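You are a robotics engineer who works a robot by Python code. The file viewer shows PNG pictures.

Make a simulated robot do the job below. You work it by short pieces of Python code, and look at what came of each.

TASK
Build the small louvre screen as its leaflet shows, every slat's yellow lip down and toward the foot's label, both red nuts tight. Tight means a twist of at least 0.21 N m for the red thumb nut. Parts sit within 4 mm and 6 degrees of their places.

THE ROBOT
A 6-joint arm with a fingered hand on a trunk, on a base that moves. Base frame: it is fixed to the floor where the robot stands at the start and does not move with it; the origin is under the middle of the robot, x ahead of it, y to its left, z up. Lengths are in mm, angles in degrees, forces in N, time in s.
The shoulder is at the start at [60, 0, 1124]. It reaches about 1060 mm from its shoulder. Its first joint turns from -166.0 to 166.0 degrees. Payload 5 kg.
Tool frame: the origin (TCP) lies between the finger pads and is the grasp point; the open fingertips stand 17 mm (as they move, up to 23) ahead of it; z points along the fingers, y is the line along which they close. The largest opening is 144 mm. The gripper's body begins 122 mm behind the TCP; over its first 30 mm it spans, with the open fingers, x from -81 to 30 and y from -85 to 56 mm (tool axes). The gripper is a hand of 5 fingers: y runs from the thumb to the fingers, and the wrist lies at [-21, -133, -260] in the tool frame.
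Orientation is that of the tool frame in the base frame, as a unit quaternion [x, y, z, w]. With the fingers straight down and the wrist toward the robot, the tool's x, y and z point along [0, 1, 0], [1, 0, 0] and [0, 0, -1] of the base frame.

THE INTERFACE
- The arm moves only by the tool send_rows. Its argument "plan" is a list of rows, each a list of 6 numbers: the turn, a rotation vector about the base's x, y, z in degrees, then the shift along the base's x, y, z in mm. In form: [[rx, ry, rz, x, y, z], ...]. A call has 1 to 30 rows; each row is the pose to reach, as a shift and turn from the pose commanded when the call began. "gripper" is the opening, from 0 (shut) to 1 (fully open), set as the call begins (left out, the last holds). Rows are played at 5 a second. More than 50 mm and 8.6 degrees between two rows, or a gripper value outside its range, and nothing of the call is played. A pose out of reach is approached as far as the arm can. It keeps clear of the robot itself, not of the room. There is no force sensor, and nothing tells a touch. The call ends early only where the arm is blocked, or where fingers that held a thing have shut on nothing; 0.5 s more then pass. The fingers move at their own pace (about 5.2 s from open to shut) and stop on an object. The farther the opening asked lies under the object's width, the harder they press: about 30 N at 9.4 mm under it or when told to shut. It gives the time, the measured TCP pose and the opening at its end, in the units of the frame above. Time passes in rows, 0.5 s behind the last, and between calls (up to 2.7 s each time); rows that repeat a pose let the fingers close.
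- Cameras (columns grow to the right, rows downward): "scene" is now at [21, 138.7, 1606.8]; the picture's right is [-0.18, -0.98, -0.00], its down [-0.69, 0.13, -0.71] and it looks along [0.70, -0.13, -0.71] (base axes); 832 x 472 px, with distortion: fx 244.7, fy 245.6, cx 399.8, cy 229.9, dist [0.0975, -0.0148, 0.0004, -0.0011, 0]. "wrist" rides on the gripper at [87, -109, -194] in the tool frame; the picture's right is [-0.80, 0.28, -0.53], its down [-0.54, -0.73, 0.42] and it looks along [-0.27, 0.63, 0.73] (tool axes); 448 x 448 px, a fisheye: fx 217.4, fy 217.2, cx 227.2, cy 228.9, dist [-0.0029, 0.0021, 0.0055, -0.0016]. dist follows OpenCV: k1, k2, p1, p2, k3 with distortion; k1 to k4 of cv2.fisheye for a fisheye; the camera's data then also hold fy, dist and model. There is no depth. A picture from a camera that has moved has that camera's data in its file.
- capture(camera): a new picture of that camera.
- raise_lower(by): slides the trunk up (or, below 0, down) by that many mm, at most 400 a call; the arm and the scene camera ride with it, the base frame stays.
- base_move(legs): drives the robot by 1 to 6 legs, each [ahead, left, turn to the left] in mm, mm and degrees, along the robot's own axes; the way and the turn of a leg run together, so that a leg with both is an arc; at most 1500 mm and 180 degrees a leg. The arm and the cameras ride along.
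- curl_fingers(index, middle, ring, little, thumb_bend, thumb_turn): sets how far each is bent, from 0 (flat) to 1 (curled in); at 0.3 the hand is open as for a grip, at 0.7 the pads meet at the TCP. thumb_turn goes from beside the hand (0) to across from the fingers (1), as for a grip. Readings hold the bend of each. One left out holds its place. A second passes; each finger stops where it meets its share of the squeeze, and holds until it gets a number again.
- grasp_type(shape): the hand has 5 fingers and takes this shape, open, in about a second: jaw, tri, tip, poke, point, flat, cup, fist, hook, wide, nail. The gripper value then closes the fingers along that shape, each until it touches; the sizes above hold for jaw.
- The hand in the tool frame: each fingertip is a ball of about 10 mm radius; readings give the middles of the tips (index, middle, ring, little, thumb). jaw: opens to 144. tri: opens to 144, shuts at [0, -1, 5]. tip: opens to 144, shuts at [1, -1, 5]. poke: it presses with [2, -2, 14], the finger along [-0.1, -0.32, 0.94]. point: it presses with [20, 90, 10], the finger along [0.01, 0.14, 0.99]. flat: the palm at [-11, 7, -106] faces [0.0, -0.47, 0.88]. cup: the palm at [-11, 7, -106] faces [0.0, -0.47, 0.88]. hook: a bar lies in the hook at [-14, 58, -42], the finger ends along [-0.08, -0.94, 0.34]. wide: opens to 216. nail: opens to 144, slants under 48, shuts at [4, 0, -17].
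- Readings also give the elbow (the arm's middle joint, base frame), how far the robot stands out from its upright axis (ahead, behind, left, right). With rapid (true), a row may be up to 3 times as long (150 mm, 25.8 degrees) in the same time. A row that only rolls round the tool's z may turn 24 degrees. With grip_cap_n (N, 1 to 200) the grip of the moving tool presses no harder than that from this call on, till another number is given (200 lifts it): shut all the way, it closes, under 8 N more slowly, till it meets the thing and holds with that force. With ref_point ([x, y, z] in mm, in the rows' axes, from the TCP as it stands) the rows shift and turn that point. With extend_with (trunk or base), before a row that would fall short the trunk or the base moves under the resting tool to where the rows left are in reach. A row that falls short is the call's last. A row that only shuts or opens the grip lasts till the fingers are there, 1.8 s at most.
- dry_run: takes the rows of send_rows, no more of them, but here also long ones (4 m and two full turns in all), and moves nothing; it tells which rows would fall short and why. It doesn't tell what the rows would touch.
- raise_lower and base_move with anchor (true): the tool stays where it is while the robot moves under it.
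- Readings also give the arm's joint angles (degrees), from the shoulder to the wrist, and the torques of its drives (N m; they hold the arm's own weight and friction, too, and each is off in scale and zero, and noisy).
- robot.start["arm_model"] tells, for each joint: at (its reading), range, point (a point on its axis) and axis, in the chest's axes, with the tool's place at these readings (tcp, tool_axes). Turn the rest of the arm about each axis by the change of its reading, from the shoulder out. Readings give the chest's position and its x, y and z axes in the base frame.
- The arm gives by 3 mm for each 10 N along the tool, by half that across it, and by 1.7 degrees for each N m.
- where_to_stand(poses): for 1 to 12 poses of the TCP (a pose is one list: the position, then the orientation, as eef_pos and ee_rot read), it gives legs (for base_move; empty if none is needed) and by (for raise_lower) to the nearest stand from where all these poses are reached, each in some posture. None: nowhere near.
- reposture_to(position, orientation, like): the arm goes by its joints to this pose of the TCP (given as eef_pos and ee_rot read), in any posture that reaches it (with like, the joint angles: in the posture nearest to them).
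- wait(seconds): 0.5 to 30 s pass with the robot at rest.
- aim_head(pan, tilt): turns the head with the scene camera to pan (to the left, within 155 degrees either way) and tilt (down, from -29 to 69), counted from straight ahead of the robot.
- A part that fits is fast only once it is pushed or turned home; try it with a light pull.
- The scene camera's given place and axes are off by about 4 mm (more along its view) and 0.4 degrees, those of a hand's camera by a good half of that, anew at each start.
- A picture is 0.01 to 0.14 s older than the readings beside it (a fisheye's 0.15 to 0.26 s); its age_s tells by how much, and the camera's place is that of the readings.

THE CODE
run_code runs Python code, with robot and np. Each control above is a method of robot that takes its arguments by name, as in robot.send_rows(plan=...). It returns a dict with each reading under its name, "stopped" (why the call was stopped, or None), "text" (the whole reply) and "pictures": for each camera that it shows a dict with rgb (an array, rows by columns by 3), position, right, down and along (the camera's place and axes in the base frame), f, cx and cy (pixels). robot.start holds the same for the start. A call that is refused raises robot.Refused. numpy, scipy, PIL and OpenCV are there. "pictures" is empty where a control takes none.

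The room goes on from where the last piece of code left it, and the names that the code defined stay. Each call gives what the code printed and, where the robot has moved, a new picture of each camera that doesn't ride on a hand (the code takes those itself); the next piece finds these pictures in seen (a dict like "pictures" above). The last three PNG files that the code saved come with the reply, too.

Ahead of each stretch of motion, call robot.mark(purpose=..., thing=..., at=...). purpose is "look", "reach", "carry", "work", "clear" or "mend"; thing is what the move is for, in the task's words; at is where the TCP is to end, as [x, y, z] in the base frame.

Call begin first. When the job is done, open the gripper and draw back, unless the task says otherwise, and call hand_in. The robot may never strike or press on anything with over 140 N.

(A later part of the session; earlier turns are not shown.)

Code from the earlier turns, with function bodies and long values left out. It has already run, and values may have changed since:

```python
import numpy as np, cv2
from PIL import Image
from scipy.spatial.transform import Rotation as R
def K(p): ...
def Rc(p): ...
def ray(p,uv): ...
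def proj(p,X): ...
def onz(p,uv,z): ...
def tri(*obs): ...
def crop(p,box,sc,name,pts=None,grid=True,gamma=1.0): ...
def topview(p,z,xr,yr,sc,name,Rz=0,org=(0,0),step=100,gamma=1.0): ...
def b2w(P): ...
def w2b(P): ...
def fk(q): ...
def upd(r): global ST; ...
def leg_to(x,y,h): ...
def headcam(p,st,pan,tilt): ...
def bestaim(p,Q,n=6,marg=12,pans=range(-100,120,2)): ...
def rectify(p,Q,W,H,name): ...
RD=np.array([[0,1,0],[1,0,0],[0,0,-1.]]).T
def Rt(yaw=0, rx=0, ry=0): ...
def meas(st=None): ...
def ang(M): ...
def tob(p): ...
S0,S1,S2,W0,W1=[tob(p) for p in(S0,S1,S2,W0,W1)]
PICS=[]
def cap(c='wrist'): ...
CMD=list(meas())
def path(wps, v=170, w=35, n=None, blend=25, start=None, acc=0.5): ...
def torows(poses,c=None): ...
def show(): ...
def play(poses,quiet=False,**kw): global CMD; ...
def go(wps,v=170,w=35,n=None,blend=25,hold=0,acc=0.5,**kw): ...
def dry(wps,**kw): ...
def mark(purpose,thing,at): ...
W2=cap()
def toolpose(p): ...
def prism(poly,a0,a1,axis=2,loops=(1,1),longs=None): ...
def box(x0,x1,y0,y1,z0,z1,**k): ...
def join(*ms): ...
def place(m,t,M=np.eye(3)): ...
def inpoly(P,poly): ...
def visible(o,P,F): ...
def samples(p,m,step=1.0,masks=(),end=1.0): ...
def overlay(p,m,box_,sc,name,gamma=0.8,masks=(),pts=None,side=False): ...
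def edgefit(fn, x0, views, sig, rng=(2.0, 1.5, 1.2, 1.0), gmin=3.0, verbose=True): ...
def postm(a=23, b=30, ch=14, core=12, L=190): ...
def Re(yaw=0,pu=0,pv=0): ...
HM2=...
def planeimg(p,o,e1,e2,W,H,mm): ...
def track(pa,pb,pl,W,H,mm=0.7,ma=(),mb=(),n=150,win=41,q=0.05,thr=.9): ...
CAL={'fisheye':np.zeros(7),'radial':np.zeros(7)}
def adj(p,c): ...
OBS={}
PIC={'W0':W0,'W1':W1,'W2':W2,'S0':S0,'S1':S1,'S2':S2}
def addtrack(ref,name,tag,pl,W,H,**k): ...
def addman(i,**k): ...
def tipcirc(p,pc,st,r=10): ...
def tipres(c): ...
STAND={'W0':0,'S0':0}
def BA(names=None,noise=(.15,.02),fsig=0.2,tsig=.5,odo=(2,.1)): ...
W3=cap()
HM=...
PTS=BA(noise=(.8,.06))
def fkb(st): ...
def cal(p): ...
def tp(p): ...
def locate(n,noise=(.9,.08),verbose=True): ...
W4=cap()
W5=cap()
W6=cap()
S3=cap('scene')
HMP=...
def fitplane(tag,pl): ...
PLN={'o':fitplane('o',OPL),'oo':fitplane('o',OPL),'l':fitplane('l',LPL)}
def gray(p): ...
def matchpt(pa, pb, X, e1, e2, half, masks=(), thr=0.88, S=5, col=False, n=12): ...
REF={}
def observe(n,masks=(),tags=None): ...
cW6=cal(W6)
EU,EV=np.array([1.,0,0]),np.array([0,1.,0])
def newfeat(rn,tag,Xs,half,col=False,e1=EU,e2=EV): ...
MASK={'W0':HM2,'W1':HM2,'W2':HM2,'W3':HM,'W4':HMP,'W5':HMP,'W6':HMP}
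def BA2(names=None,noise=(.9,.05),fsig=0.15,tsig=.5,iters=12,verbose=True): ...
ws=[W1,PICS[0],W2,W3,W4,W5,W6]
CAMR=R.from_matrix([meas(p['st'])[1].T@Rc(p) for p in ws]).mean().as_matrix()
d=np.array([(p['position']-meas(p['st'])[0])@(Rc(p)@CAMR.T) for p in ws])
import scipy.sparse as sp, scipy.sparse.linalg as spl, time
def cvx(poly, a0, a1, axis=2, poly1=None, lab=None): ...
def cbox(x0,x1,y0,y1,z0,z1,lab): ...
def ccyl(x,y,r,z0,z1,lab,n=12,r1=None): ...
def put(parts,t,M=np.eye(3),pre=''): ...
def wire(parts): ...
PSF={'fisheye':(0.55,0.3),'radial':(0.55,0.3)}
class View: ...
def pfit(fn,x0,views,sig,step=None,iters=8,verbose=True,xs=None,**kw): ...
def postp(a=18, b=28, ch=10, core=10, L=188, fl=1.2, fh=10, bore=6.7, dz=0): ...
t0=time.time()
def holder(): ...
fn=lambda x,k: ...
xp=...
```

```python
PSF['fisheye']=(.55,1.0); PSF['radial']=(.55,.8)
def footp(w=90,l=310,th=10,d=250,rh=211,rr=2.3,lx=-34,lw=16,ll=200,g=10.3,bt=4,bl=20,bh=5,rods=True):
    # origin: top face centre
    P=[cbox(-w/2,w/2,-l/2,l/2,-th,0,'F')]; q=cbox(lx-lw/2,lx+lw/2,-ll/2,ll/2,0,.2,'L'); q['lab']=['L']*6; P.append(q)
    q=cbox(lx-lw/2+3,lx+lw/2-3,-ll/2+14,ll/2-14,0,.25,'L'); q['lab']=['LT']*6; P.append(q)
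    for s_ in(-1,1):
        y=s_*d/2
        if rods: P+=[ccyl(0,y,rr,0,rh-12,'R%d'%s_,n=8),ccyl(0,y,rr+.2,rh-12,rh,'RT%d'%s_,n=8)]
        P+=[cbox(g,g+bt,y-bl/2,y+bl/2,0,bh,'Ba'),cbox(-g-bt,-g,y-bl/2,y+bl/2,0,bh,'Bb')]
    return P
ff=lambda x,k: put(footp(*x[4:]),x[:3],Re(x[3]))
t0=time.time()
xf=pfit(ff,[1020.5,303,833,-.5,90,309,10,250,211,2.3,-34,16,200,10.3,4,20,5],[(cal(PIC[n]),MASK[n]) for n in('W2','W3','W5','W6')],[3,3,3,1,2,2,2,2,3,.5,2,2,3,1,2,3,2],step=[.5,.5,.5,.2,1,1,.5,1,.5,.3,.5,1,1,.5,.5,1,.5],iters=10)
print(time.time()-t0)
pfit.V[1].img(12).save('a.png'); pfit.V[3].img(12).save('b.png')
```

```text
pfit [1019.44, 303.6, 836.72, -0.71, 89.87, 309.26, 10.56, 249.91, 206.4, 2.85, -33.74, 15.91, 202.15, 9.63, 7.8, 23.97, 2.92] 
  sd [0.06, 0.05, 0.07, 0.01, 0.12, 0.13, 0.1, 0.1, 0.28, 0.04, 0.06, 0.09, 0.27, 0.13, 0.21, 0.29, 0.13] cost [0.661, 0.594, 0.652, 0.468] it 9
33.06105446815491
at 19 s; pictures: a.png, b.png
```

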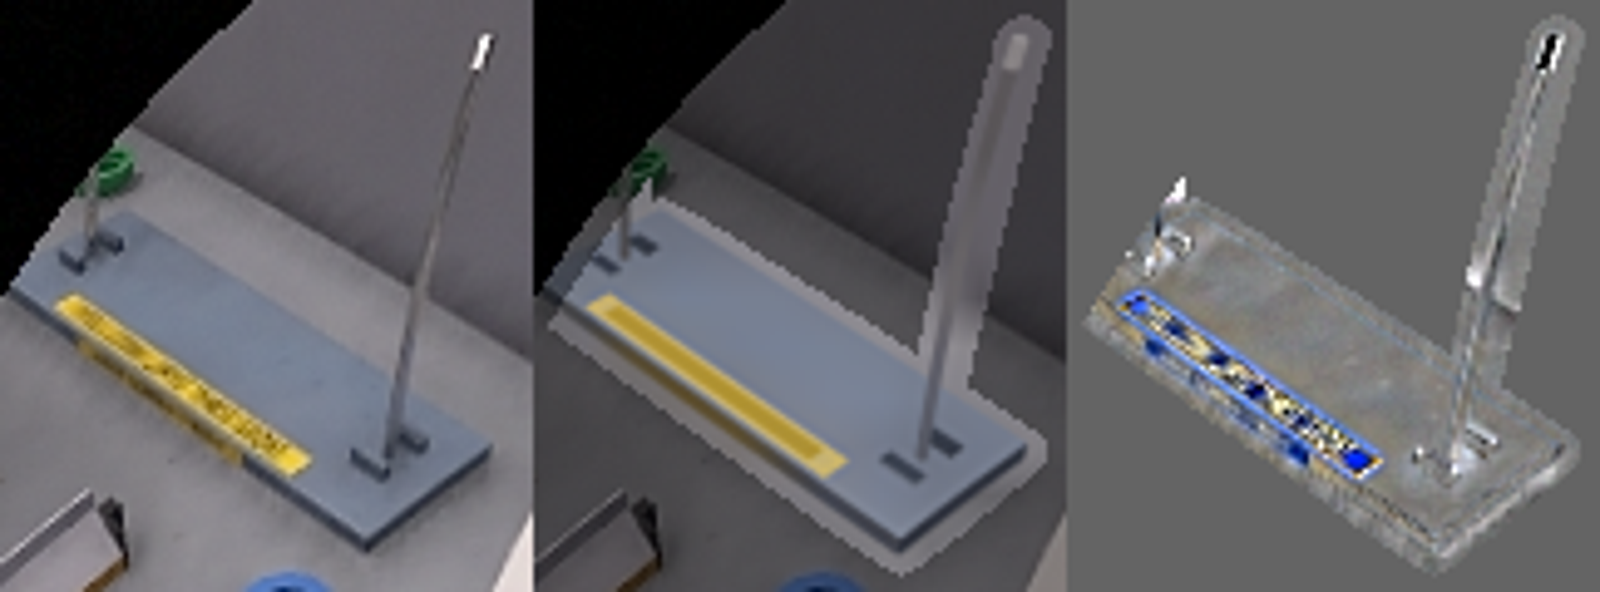

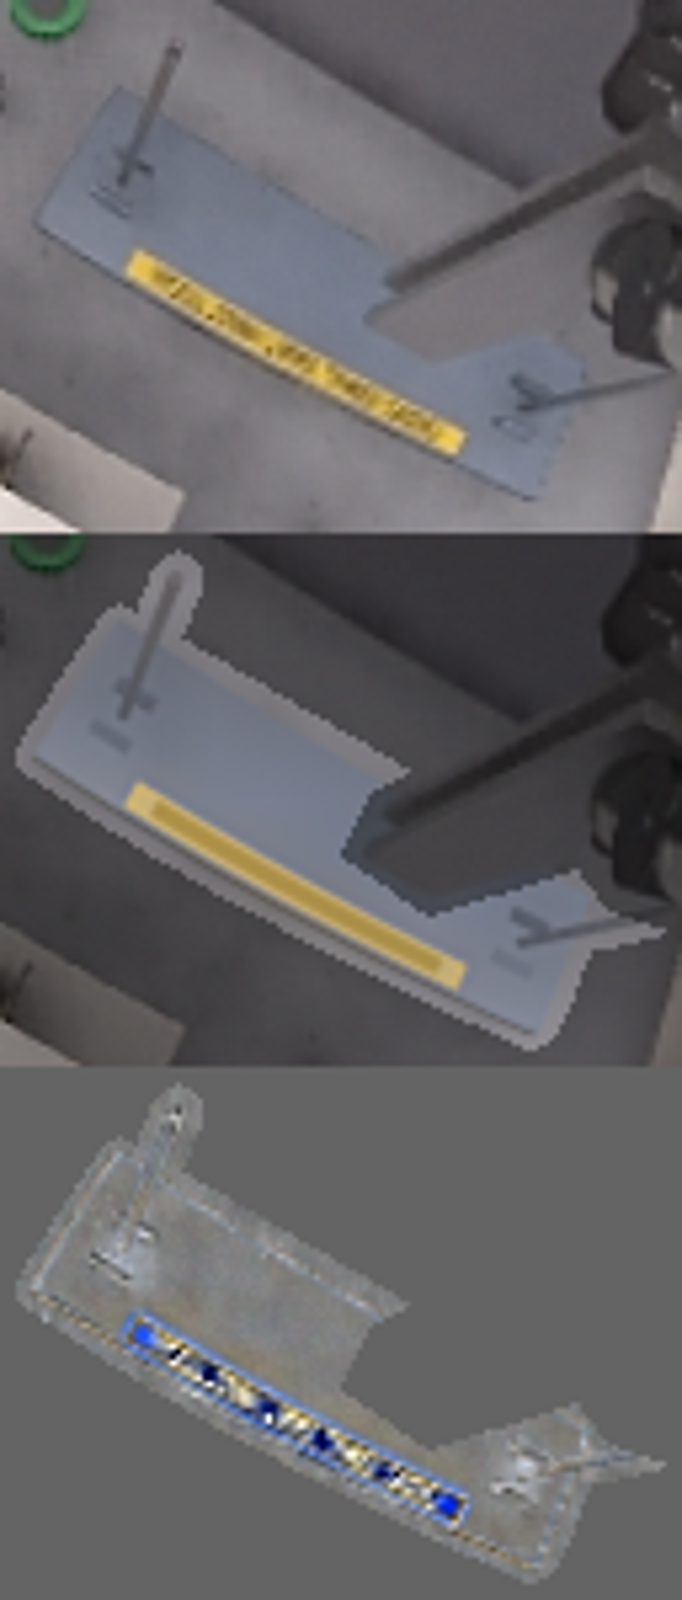

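```python
FOOT=xf.copy()
def rodpos(s_,x=None):
    x=FOOT if x is None else x; return x[:3]+Re(x[3])@[0,s_*x[7]/2,x[8]]
print(rodpos(1),rodpos(-1))
HMG=[[(206,254),(216,228),(250,190),(290,165),(448,240),(448,400),(330,340),(255,329),(225,315),(210,310),(204,302),(204,288),(211,279),(221,279),(225,283),(243,283),(245,272),(225,257),(221,257),(211,265)]]
def inhand(p,x):
    # x: position in the tool frame and small turns; returns the bench pose of an upright part
    t,M=tp(p); return t+M@np.array(x[:3]), M@RD.T@Re(*x[3:6])
PD=[18.8,28.1,9.4,11.6,188,.8,8,6.9,0]
def fh(x,k):
    p=PS[k]; d=list(PD); d[4]=x[6]; d[0]=x[7]; d[2]=x[8]; t,M=inhand(p,x)
    return put(postp(*d),t-M[:,2]*x[6],M,'P')+ff(FOOT,0)[:1]+holder()
st_=[.3,.3,.3,1,.1,.1,.6,.4,.4]
for PS in([W6],[W5],[W4]):
  for sL in(0,3):
    xh=pfit(fh,[.3,-.7,-13.4,0,0,0,188,18.8,9.4],[(cal(p),HMG) for p in PS],[.5,.3,.5,2,2,2,sL,.3,.3],step=st_,only=['P'])
    t,M=inhand(PS[0],xh); tt,MM=tp(PS[0]); print('  bottom in tool',((t-M[:,2]*xh[6]-tt)@MM).round(2).tolist())
    if PS[0] is W6 and sL: pfit.V[0].img(12).save('a.png')
    if PS[0] is W5 and sL: pfit.V[0].img(12).save('b.png')
```

```text
[1021.   428.5 1043.1] [1017.9  178.7 1043.1]
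pfit [-1.19, -0.52, -13.84, -5.92, -0.56, 0.07, 188.0, 18.29, 9.45] 
  sd [0.14, 0.17, 0.28, 0.37, 0.06, 0.07, 0.0, 0.19, 0.19] cost [0.498] it 7
  bottom in tool [-2.99, -0.93, 174.15]
pfit [-1.2, -0.35, -13.87, -5.97, -0.71, -0.14, 190.92, 18.43, 9.42] 
  sd [0.15, 0.18, 0.28, 0.39, 0.07, 0.11, 1.27, 0.19, 0.19] cost [0.495] it 7
  bottom in tool [-3.6, -0.12, 177.03]
pfit [-1.13, -1.82, -12.31, -0.9, -0.03, -0.78, 188.0, 19.73, 9.24] 
  sd [0.07, 0.09, 0.15, 0.15, 0.04, 0.04, 0.0, 0.09, 0.07] cost [0.838] it 7
  bottom in tool [-1.27, 0.72, 175.67]
pfit [-1.13, -1.83, -12.31, -0.93, 0.15, -0.51, 184.92, 19.72, 9.23] 
  sd [0.07, 0.08, 0.13, 0.15, 0.06, 0.07, 0.85, 0.09, 0.07] cost [0.838] it 7
  bottom in tool [-0.66, -0.17, 172.61]
pfit [-1.91, -1.28, -13.78, -1.03, 0.11, -0.63, 188.0, 19.29, 9.34] 
  sd [0.09, 0.12, 0.21, 0.18, 0.06, 0.07, 0.0, 0.14, 0.08] cost [0.669] it 7
  bottom in tool [-1.58, 0.8, 174.21]
pfit [-1.87, -1.31, -13.83, -0.95, 0.18, -0.53, 185.93, 19.23, 9.3] 
  sd [0.09, 0.12, 0.22, 0.18, 0.07, 0.09, 1.36, 0.14, 0.08] cost [0.671] it 7
  bottom in tool [-1.32, 0.42, 172.1]
at 19 s; pictures: a.png, b.png
```

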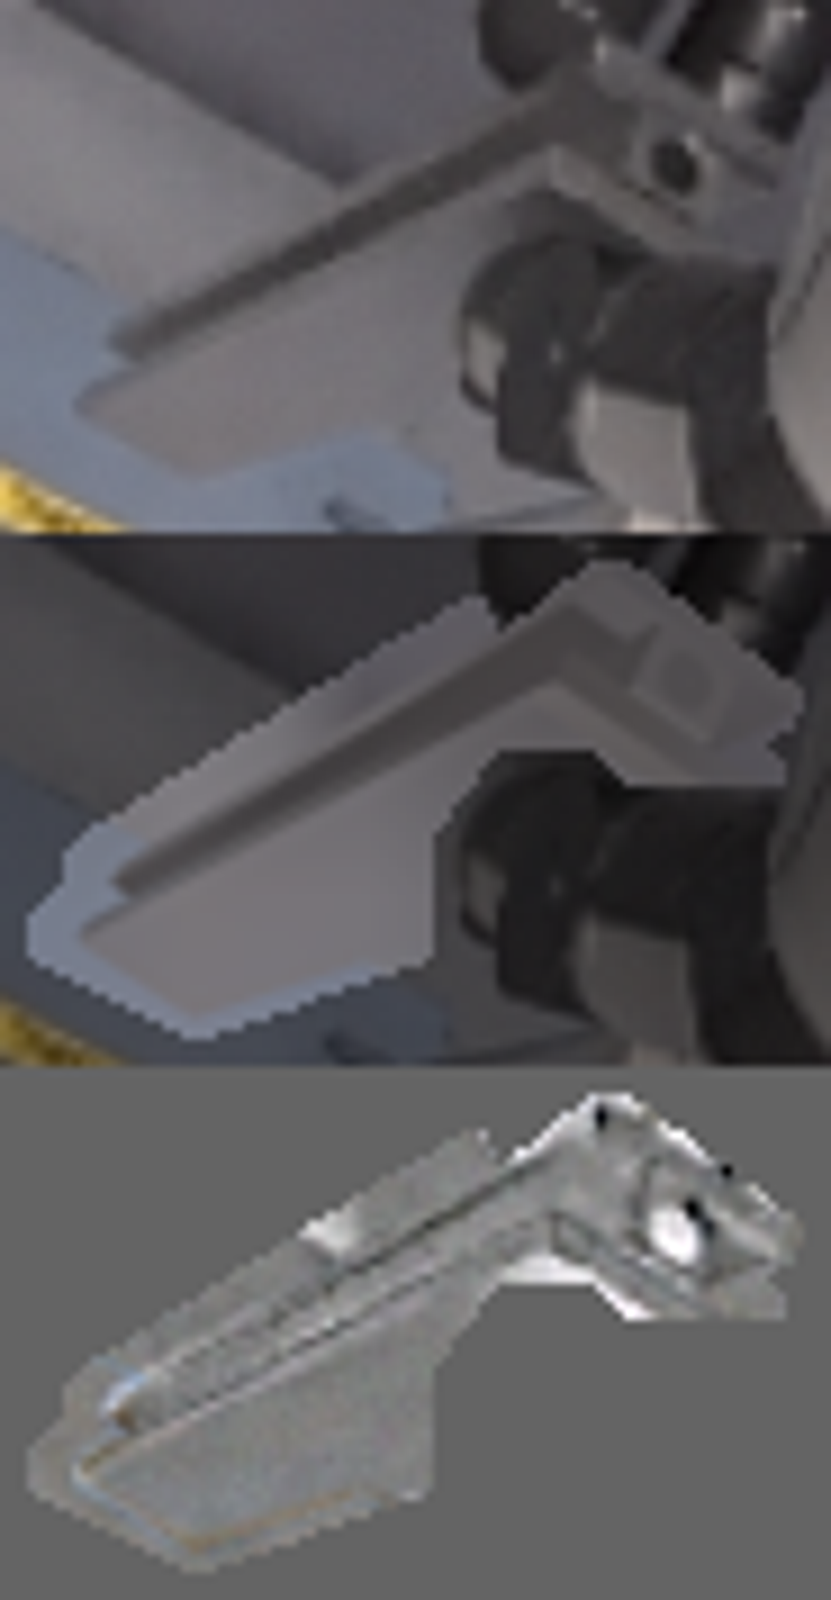

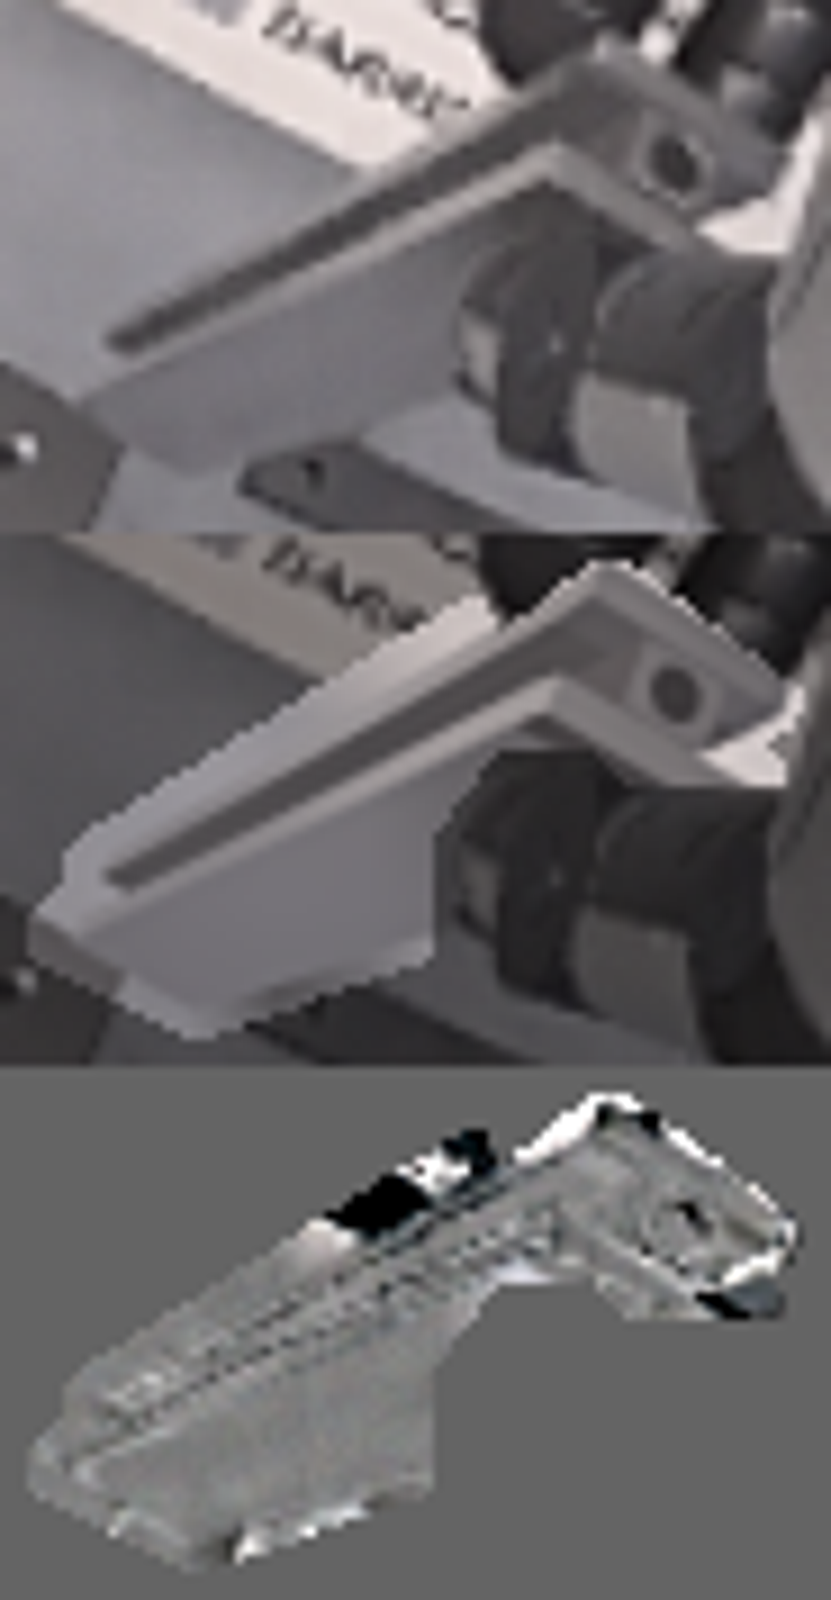

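```python
HMG=[[(206,254),(216,228),(250,190),(290,165),(448,240),(448,400),(330,340),(255,329),(225,315),(210,310),(203,302),(202,288),(209,279),(216,277),(225,283),(232,283),(232,278),(239,274),(225,262),(221,260),(211,267)]]
PS=[W5,W6,W6]
SM=[[(150,60),(260,60),(240,168),(220,182),(150,150)]]
for L0,sL in((186,3),(184,0),(188,0)):
    xh=pfit(fh,[-.8,-1.,-13.,-.9,0,-.6,L0,19,9.4],[(cal(W5),HMG),(cal(W6),HMG),(cal(S3),SM)],[.8,.5,1,2,2,2,sL,.3,.3],step=st_,only=['P'],iters=12)
    t,M=inhand(W6,xh); tt,MM=tp(W6); print('  bottom in tool',((t-M[:,2]*xh[6]-tt)@MM).round(2).tolist())
    if sL: pfit.V[1].img(12).save('a.png'); pfit.V[2].img(12).save('b.png'); xh1=xh
pg=lambda x,k:[cbox(x[4],x[4]+x[6],x[5],x[5]+x[7],x[2]-3,x[2],'H'),ccyl(x[0],x[1],x[8],x[2],x[3],'p')]
xg=pfit(pg,[807.2,-150.1,826.5,850,713.3,-179.8,120,60,2.7],[(cal(W5),[[(132,318),(180,318),(180,345),(148,342),(132,333)],[(160,295),(190,295),(190,310),(170,305)]]),(cal(W6),[[(245,416),(300,416),(300,440),(245,428)]])],[2,2,2,10,1,1,1,1,.5])
```

```text
pfit [-1.38, -1.96, -11.57, -1.2, -0.24, -0.95, 184.93, 18.76, 8.95] 
  sd [0.06, 0.08, 0.13, 0.17, 0.03, 0.03, 0.28, 0.09, 0.07] cost [0.703, 0.294, 0.113] it 11
  bottom in tool [-2.21, 1.11, 173.34]
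pfit [-1.59, -1.73, -11.14, -1.46, -0.18, -0.91, 184.0, 18.82, 9.06] 
  sd [0.06, 0.08, 0.13, 0.17, 0.03, 0.03, 0.0, 0.09, 0.07] cost [0.701, 0.301, 0.106] it 8
  bottom in tool [-2.26, 1.18, 172.83]
pfit [-1.47, -1.94, -11.48, -1.57, -0.25, -1.03, 188.0, 18.79, 9.07] 
  sd [0.06, 0.08, 0.13, 0.17, 0.03, 0.03, 0.0, 0.09, 0.06] cost [0.692, 0.289, 0.149] it 9
  bottom in tool [-2.38, 1.41, 176.49]
pfit [807.86, -150.48, 827.54, 857.17, 711.63, -180.62, 121.17, 61.56, 2.7] 
  sd [0.29, 0.29, 0.12, 1.39, 0.12, 0.11, 0.16, 0.13, 0.22] cost [0.292, 0.435] it 7
at 19 s; pictures: a.png, b.png
```

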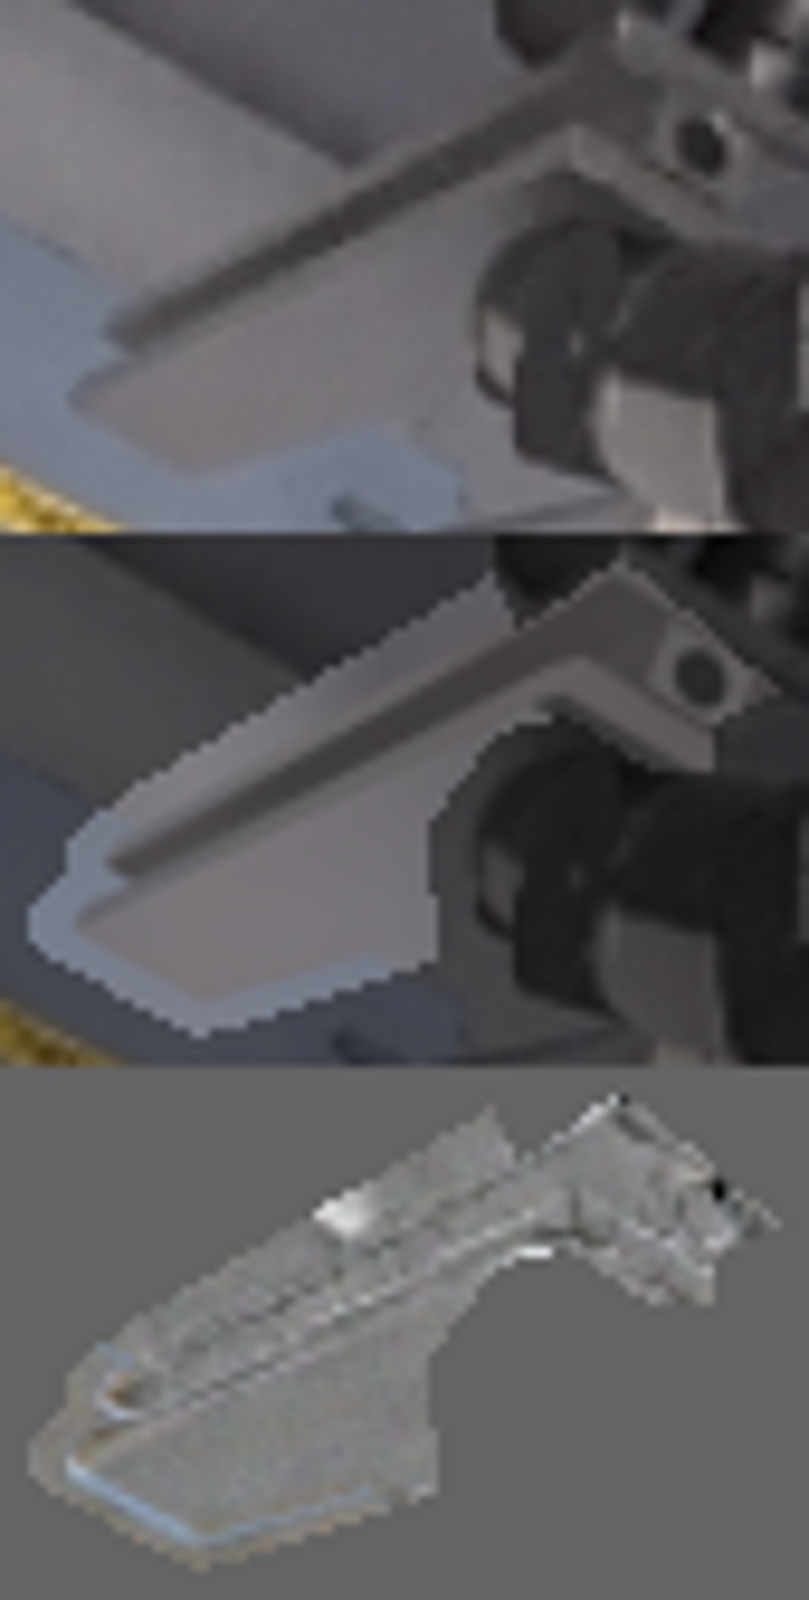

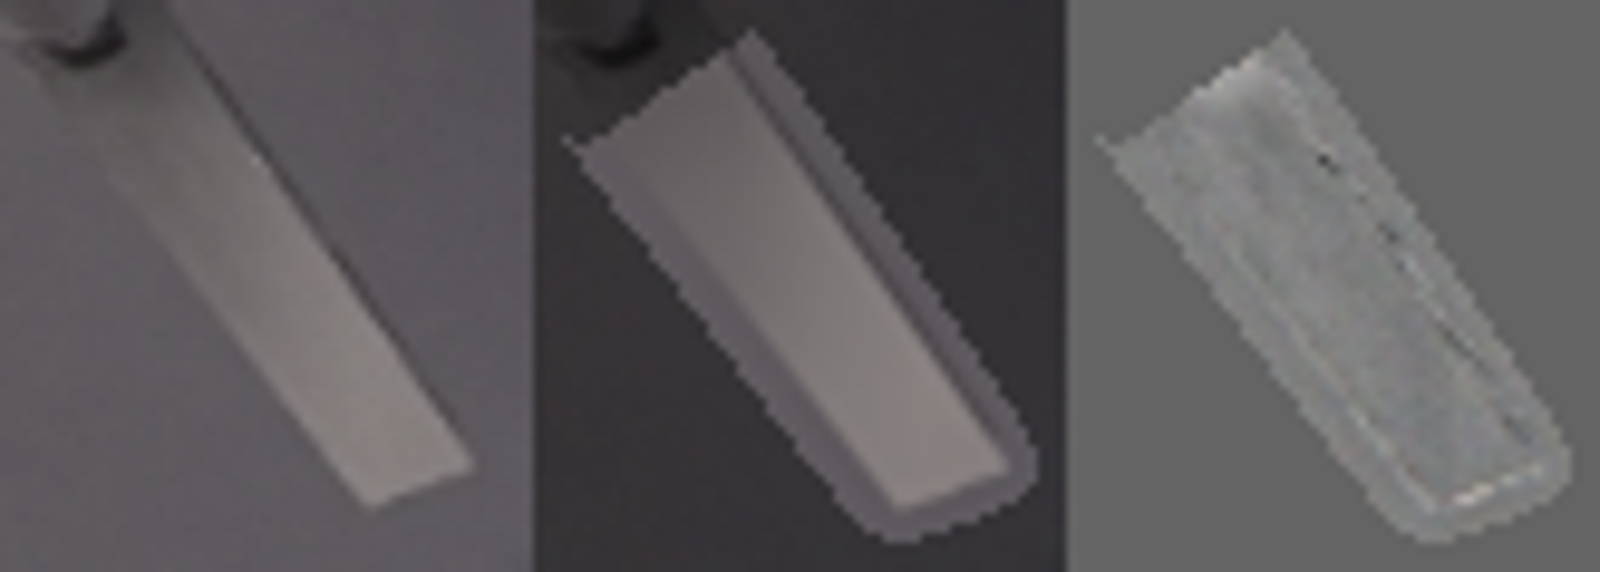

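```python
BOT=np.array([-1.4,.5,174.]); Mg=Rt(.3,.4,.15)
off=tp(W6)[0]-CMD[0]; print(off,ang(tp(W6)[1]).round(2).tolist())
tg=rodpos(1)+[0,0,52]-Mg@BOT-[.5,.8,0]
go([(tg,Mg)],v=110)
def snap(n,masks,c='wrist',tags=None):
    p=cap(c); PIC[n]=p; MASK[n]=masks; print(observe(n,masks,tags))
    if n in OBS: locate(n)
    return p
W7=snap('W7',HMP); S4=snap('S4',[],'scene')
crop(W7,(110,230,270,360),10,'a.png',gamma=.8); crop(S4,(140,130,270,270),10,'b.png',gamma=.8)
```

```text
[0.7 1.  0.1] [-0.23, 0.1, 0.19]
t 21.4 pos [1021.1  429.8 1269.2] ang [0.3, 0.46, -0.22] cmd [1021.2  428.7 1269.1] [0.3, 0.4, 0.15] w 17.2 stop None
  q [-31.9, 13.6, 0.0, 71.6, -41.9, 75.6, 14.7] tq [2.62, -27.35, 0.73, -20.19, -1.39, -2.02, -0.26] chest z 1124.1
  tips [[11.6, 17.1, 5.2], [-12.5, 16.3, 5.1], [-34.6, -6.6, -92.7], [-53.1, -7.4, -99.8], [-0.3, -19.8, 4.1]] [0.67, 0.67, 1.0, 1.0, 0.65, 1.0]
{'o': 59, 'oo': 35, 'l': 22, 'f': 2, 't': 2, 'h': 2, 'c': 1}
W7 123 dx [-0.15, 0.38, -0.8, -0.01, 0.02, -0.05] med 0.06
{'o': 14, 'oo': 11, 'l': 38, 'f': 1, 'h': 2}
S4 66 dx [0.14, 0.35, -0.15, -0.01, 0.01, 0.01] med 0.037
at 21 s; pictures: scene, a.png, b.png
```

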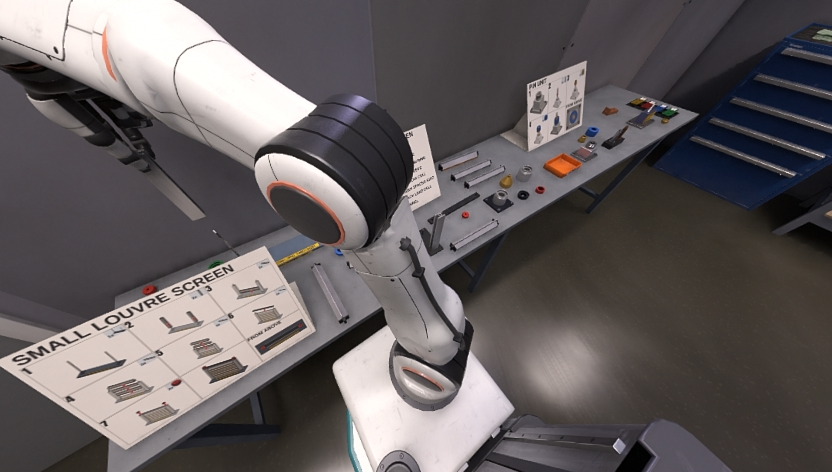

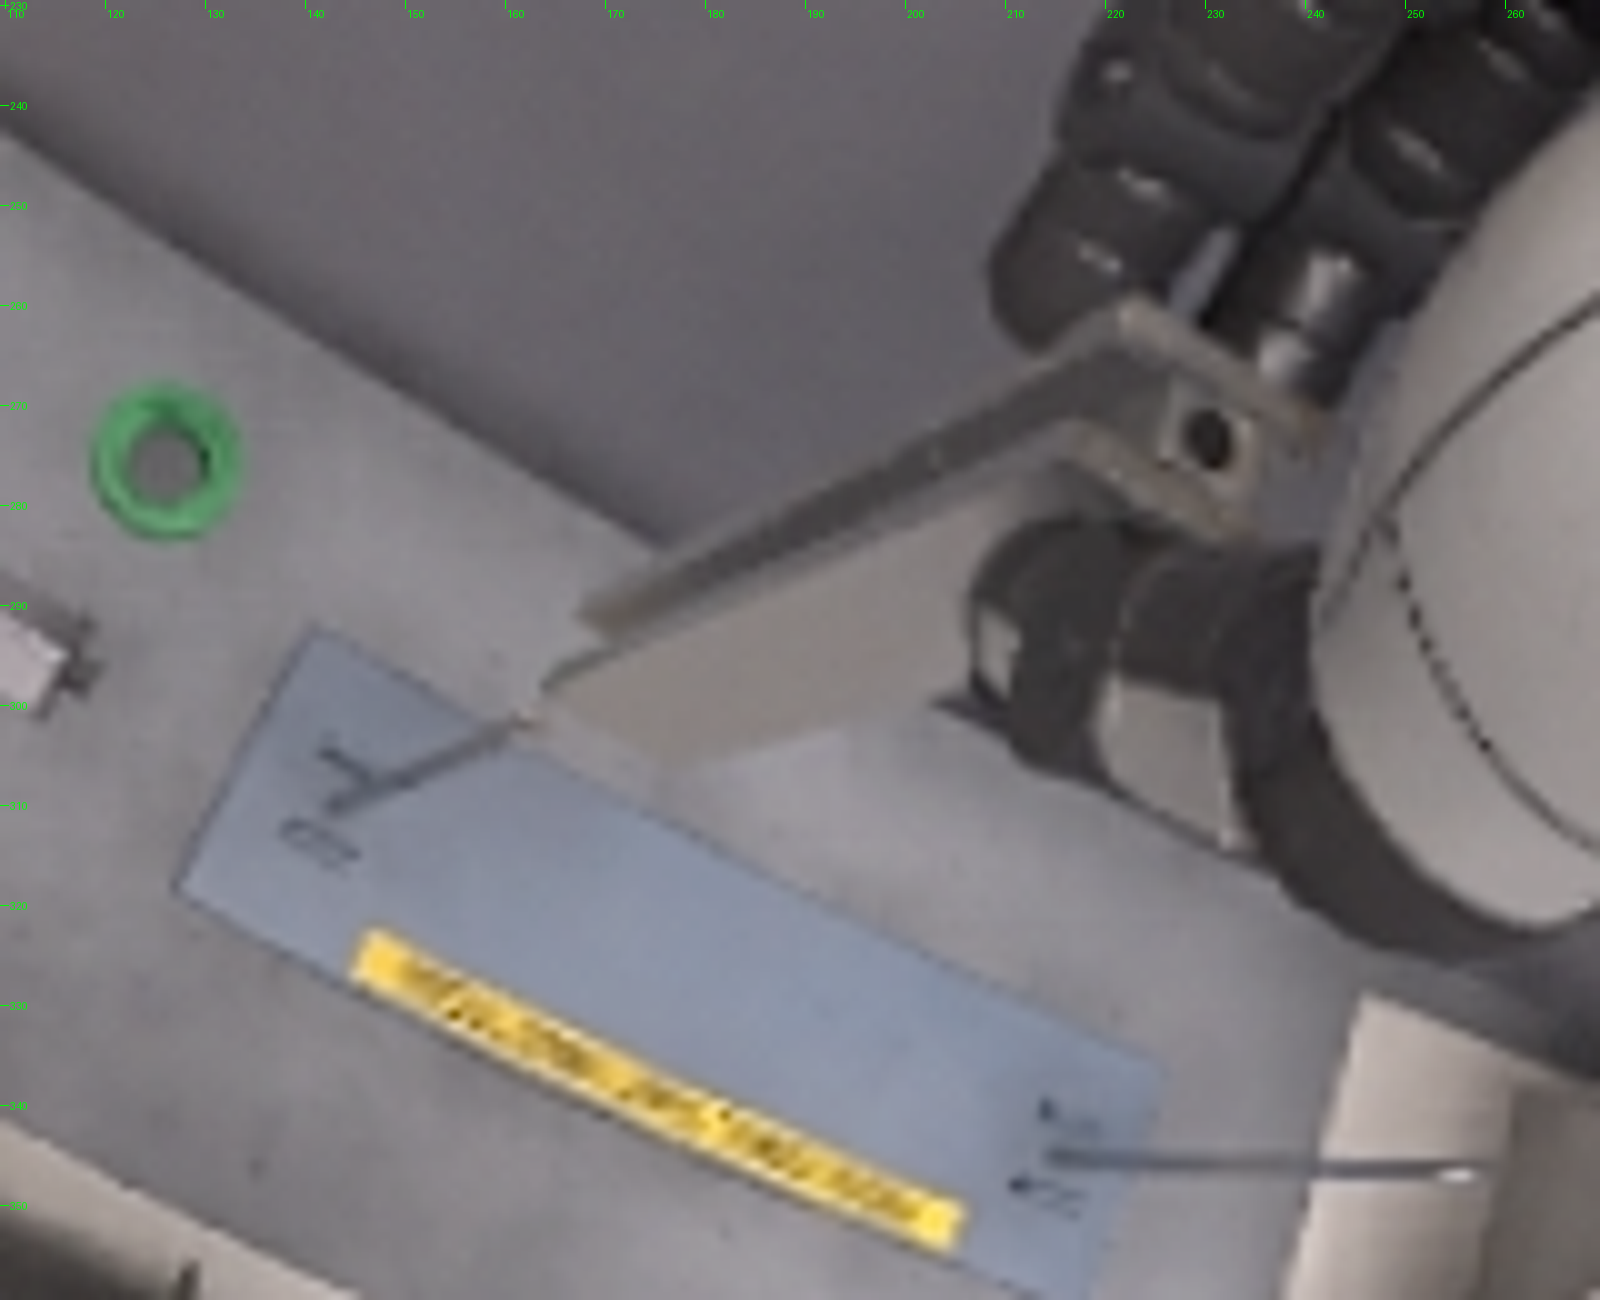

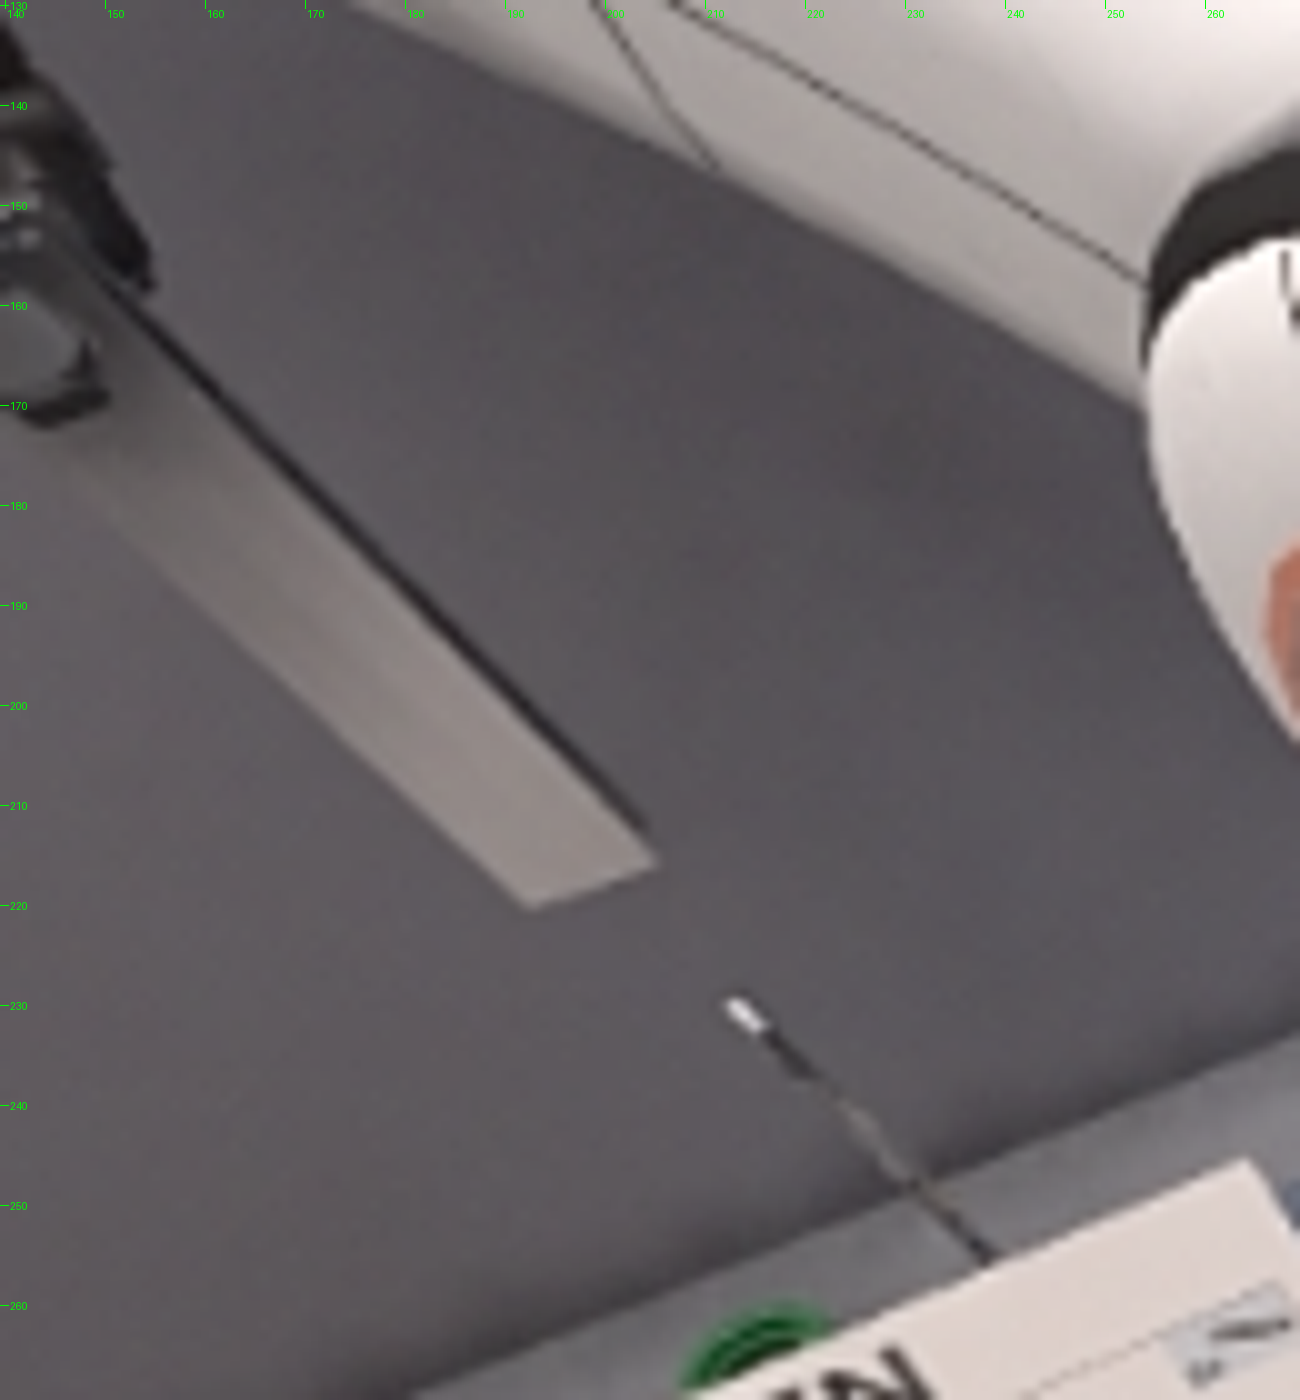

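```python
addman('green',W6=(104.5,238.8),W7=(126.5,275.3),W2=(56.3,82.3))
for i in [i for i in PTS if i[0]=='t' and abs(PTS[i][1]+22.7)<3]:
    REF.pop(i); PTS.pop(i); [o.pop(i,None) for o in OBS.values()]
BA2()
sgf=[3,3,3,1,0,0,0,1,3,.5,1,0,0,0,0,0,0]; stf=[.5,.5,.5,.2,1,1,.5,1,.5,.3,.5,1,1,.5,.5,1,.5]
x0=FOOT.copy(); x0[13:17]=[9.8,6,22,5]
FOOT=pfit(ff,x0,[(cal(PIC[n]),MASK[n]) for n in('W3','W5','W6','W7')],sgf,step=stf)
print(rodpos(1),rodpos(-1))
def postfit(W,S=None,SM=None,x0=[-1,-1.3,-13.,-1,0,-.6,187,18.8,9.3],show=True):
    global PS
    PS=[W,W]
    x=pfit(fh,x0,[(cal(W),HMG)]+([(cal(S),SM)] if S is not None else []),[.6,.4,1,2,2,2,0,0,0],step=st_,only=['P'],iters=12)
    t,M=inhand(W,x); tt,MM=tp(W); b=t-M[:,2]*x[6]; print('  bottom in tool',((b-tt)@MM).round(2).tolist(),'bench',b.round(2).tolist(),'axis tilt',np.degrees(M[:2,2]).round(2).tolist(),'yaw',np.degrees(np.arctan2(M[1,0],M[0,0])).round(2))
    return x,b
SM=[[(60,60),(200,60),(165,165),(145,182),(60,150)]]
xh,b=postfit(W7); pfit.V[0].img(12).save('a.png')
xh2,b2=postfit(W7,S4,SM); pfit.V[1].img(12).save('b.png')
fr=lambda x,k:[ccyl(x[0],x[1],2.7,900,x[2]-12,'R',n=8),ccyl(x[0],x[1],2.7,x[2]-12,x[2],'T',n=8)]
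xr=pfit(fr,rodpos(1),[(cal(S4),[[(215,250),(240,240),(300,300),(230,300)]])],[0,2,2])
print(tp(W7)[0]-CMD[0],ang(tp(W7)[1]).round(2).tolist())
```

```text
wrist [-0.11, 1.37, 3.55, -0.16, 0.06, 0.03, 0.01] [0.42, 0.39, 0.87, 0.06, 0.08, 0.04, 0.07]
scene [1.88, 2.56, -6.56, -0.33, 0.17, -0.03, -0.09] [1.15, 1.19, 1.24, 0.08, 0.07, 0.05, 0.1]
W1 158 0.025 [0.39, -0.84, 0.64, -0.01, 0.01, 0.02] 
W2 87 0.03 [0.27, -0.2, -0.06, -0.03, 0.06, 0.0] (array([-0.2, -1.1,  0.1]), array([-0.8, -0.5,  0.9]))
W0 142 0.034 [0.37, -0.18, -0.21, 0.09, -0.04, 0.02] 
S0 96 0.035 [0.05, -0.39, 0.33, 0.02, -0.02, -0.01] 
S1 103 0.034 [-0.29, -0.3, 0.09, 0.01, -0.01, -0.0] 
S2 97 0.026 [0.22, 0.16, -0.02, -0.01, -0.0, -0.0] 
W3 84 0.027 [-1.81, -0.86, -1.15, -0.01, -0.08, 0.04] (array([ 0.7, -0.4,  0. ]), array([ 0.6,  0.5, -0.2]))
W4 65 0.024 [0.26, -0.7, 1.28, 0.06, 0.01, -0.01] (array([-0.4,  0.7,  0.9]), array([-0. ,  0.7, -0.1]))
W5 79 0.029 [-1.5, 0.47, -0.06, -0.01, -0.0, -0.01] (array([-0.8, -0.6, -0.8]), array([-0.8, -0. , -1.9]))
W6 119 0.041 [-1.12, -0.4, 2.03, 0.03, -0.04, 0.03] (array([ 0.2,  0.4, -0.4]), array([ 0.9,  1.2, -0.6]))
S3 63 0.021 [0.02, 0.1, -0.06, -0.01, 0.01, -0.0] 
W7 124 0.042 [-0.86, 0.19, 0.1, -0.03, 0.01, -0.06] (array([-0.3, -0.6,  1.3]), array([-0.3,  0.5,  1.4]))
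S4 66 0.025 [0.13, 0.27, -0.19, -0.0, 0.01, 0.01] 
pfit [1019.47, 303.52, 835.99, -0.66, 89.87, 309.26, 10.56, 249.84, 206.47, 2.87, -33.93, 15.91, 202.15, 9.8, 6.0, 22.0, 5.0] 
  sd [0.03, 0.03, 0.05, 0.01, 0.0, 0.0, 0.0, 0.09, 0.23, 0.04, 0.04, 0.0, 0.0, 0.0, 0.0, 0.0, 0.0] cost [0.597, 0.644, 0.457, 0.543] it 4
[1020.9  428.4 1042.5] [1018.   178.6 1042.5]
pfit [-2.16, -2.1, -10.96, 0.16, 0.22, -1.31, 187.0, 18.8, 9.3] 
  sd [0.11, 0.13, 0.21, 0.25, 0.06, 0.07, 0.0, 0.0, 0.0] cost [0.255] it 11
  bottom in tool [-1.42, 2.16, 175.99] bench [1021.75, 427.15, 1094.52] axis tilt [-0.88, -0.02] yaw 0.34
pfit [-1.1, -3.54, -13.51, -0.21, 0.32, -1.14, 187.0, 18.8, 9.3] 
  sd [0.07, 0.08, 0.13, 0.22, 0.03, 0.03, 0.0, 0.0, 0.0] cost [0.27, 0.148] it 11
  bottom in tool [-0.06, 0.17, 173.45] bench [1019.77, 428.51, 1097.07] axis tilt [-0.71, -0.11] yaw -0.04
pfit [1020.91, 428.54, 1044.31] 
  sd [0.0, 0.14, 0.29] cost [0.482] it 3
[-0.3  0.5  1.4] [0.17, 0.42, -0.21]
at 21 s; pictures: a.png, b.png
```

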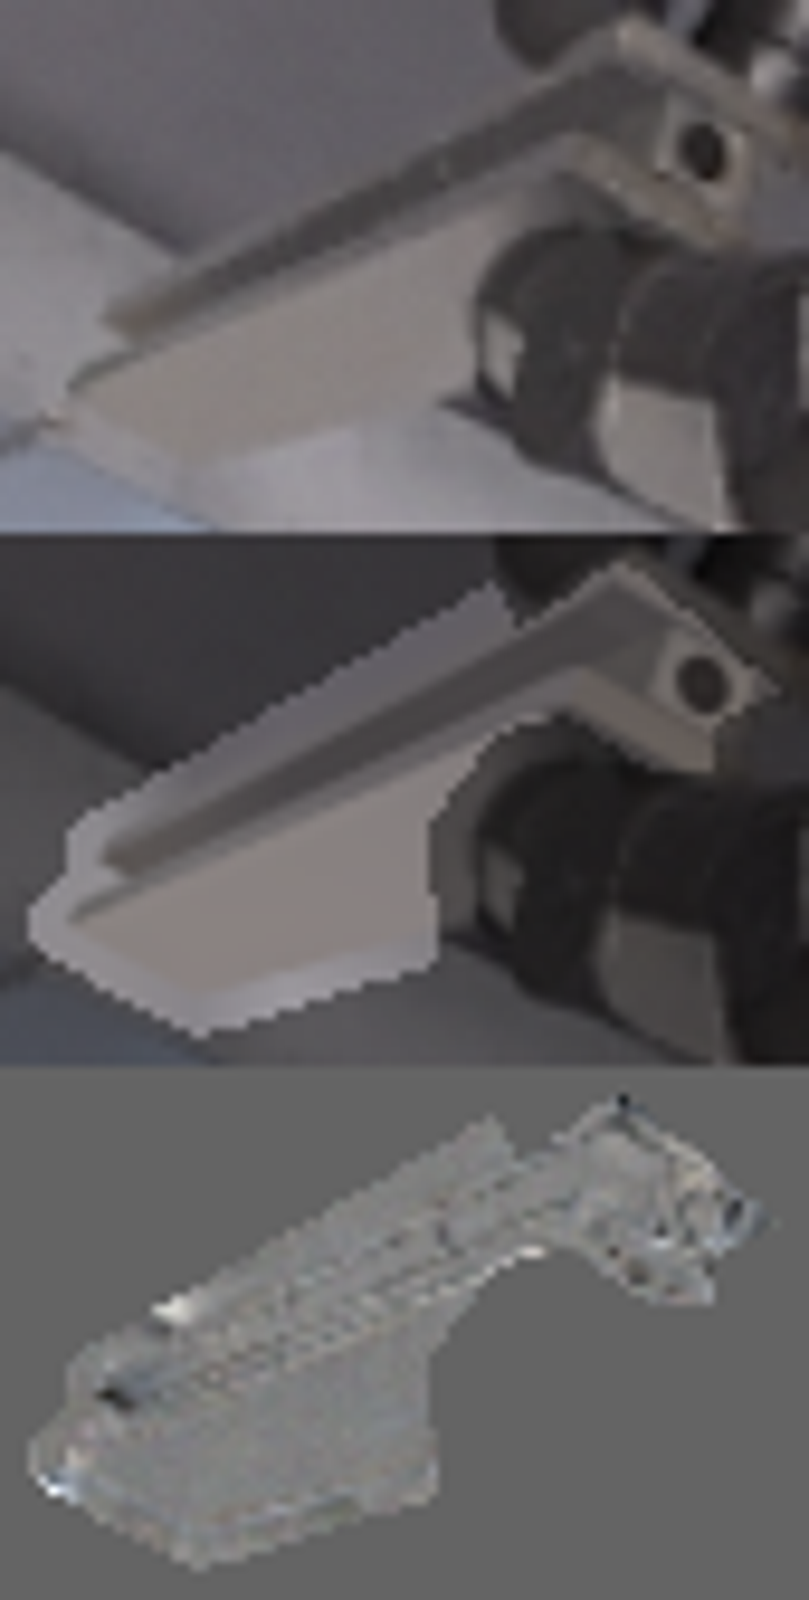

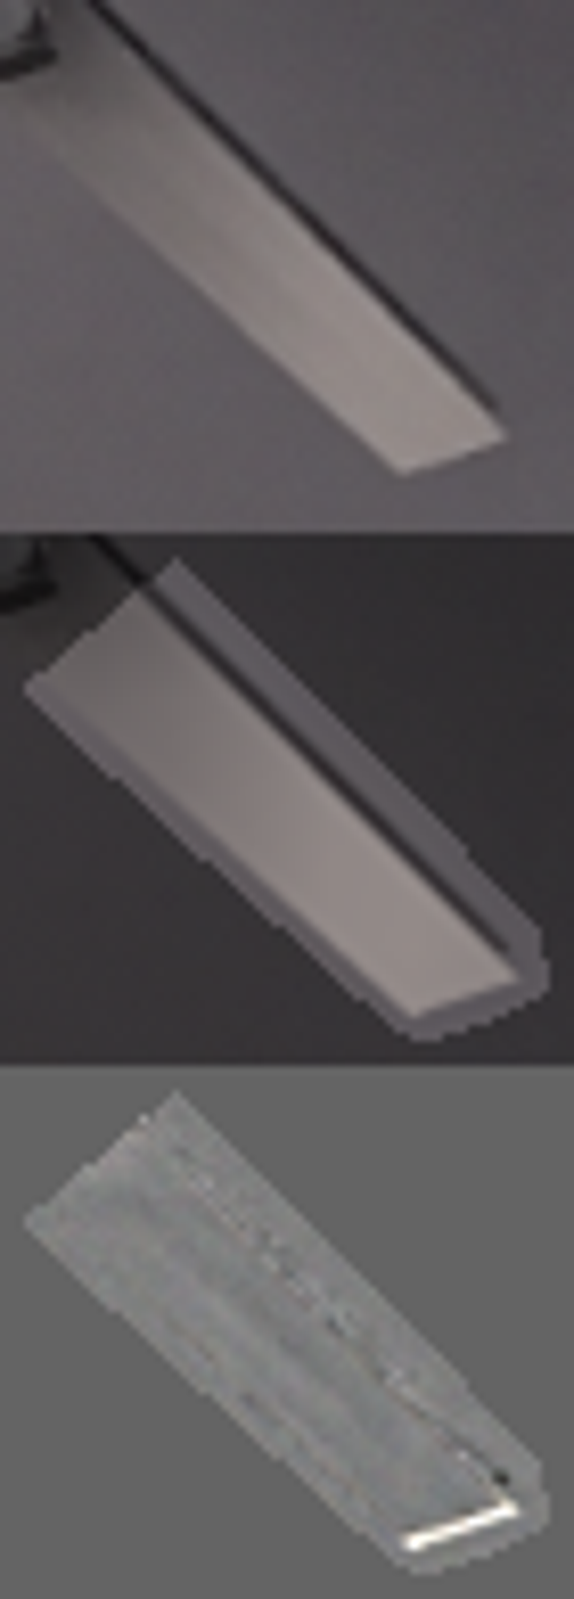

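```python
BOT=np.array([-.5,.8,174.]); t,M=tp(W7)
bcmd=CMD[0]+CMD[1]@BOT; bact=t+M@BOT; print(bact-rodpos(1))
Mg=Rt(0,1.0,.15); tgb=bcmd+(rodpos(1)+[0,0,7]-bact)
go([(tgb+[0,0,25]-Mg@BOT,Mg),(tgb-Mg@BOT,Mg)],v=40,blend=5)
W8=snap('W8',HMP); S5=snap('S5',[],'scene')
SM=[[(60,60),(200,60),(175,180),(155,197),(60,170)],[(207,232),(215,227),(240,240),(230,260)]]
xh,b=postfit(W8,x0=[-1.2,-2,-12.5,-.5,0,-1,186,18.8,9.3]); pfit.V[0].img(12).save('a.png')
xh2,b2=postfit(W8,S5,SM,x0=[-1.2,-2,-12.5,-.5,0,-1,186,18.8,9.3]); pfit.V[1].img(12).save('b.png')
print(tp(W8)[0]-CMD[0],ang(tp(W8)[1]).round(2).tolist(),tp(W8)[0]+tp(W8)[1]@BOT-rodpos(1))
crop(S5,(160,180,250,260),14,'c.png',gamma=.8)
```

```text
[-0.5 -0.4 54.1]
t 23.5 pos [1023.2  430.3 1223. ] ang [-0.2, 0.83, 0.05] cmd [1023.5  429.1 1222.1] [-0.0, 1.0, 0.15] w 17.2 stop None
  q [-31.7, 13.2, 0.0, 78.6, -40.5, 68.6, 19.9] tq [1.86, -27.67, 0.3, -20.65, -1.46, -2.14, -0.35] chest z 1124.1
  tips [[11.6, 17.1, 5.2], [-12.5, 16.3, 5.1], [-34.6, -6.6, -92.7], [-53.1, -7.4, -99.8], [-0.3, -19.8, 4.1]] [0.67, 0.67, 1.0, 1.0, 0.65, 1.0]
{'o': 60, 'oo': 38, 'l': 22, 'f': 2, 't': 2, 'h': 1, 'c': 1}
W8 126 dx [-0.73, -0.21, -0.59, 0.04, -0.06, -0.01] med 0.042
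{'o': 10, 'oo': 9, 'l': 38, 'f': 1, 'h': 2}
S5 60 dx [0.07, 0.35, -0.05, -0.0, 0.0, 0.01] med 0.022
pfit [-1.96, -2.43, -11.17, 0.49, 0.18, -1.67, 186.0, 18.8, 9.3] 
  sd [0.12, 0.14, 0.23, 0.28, 0.05, 0.05, 0.0, 0.0, 0.0] cost [0.258] it 11
  bottom in tool [-1.32, 2.99, 174.75] bench [1023.28, 428.78, 1048.72] axis tilt [-0.75, -0.2] yaw 0.26
pfit [-1.44, -3.11, -12.33, 0.25, 0.29, -1.47, 186.0, 18.8, 9.3] 
  sd [0.06, 0.08, 0.13, 0.22, 0.03, 0.03, 0.0, 0.0, 0.0] cost [0.261, 0.161] it 11
  bottom in tool [-0.47, 1.65, 173.61] bench [1021.95, 429.64, 1049.88] axis tilt [-0.55, -0.31] yaw 0.02
[-0.4  1.   1.4] [-0.22, 0.92, 0.01] [0.2 1.2 7. ]
at 24 s; pictures: scene, a.png, b.png, c.png
```

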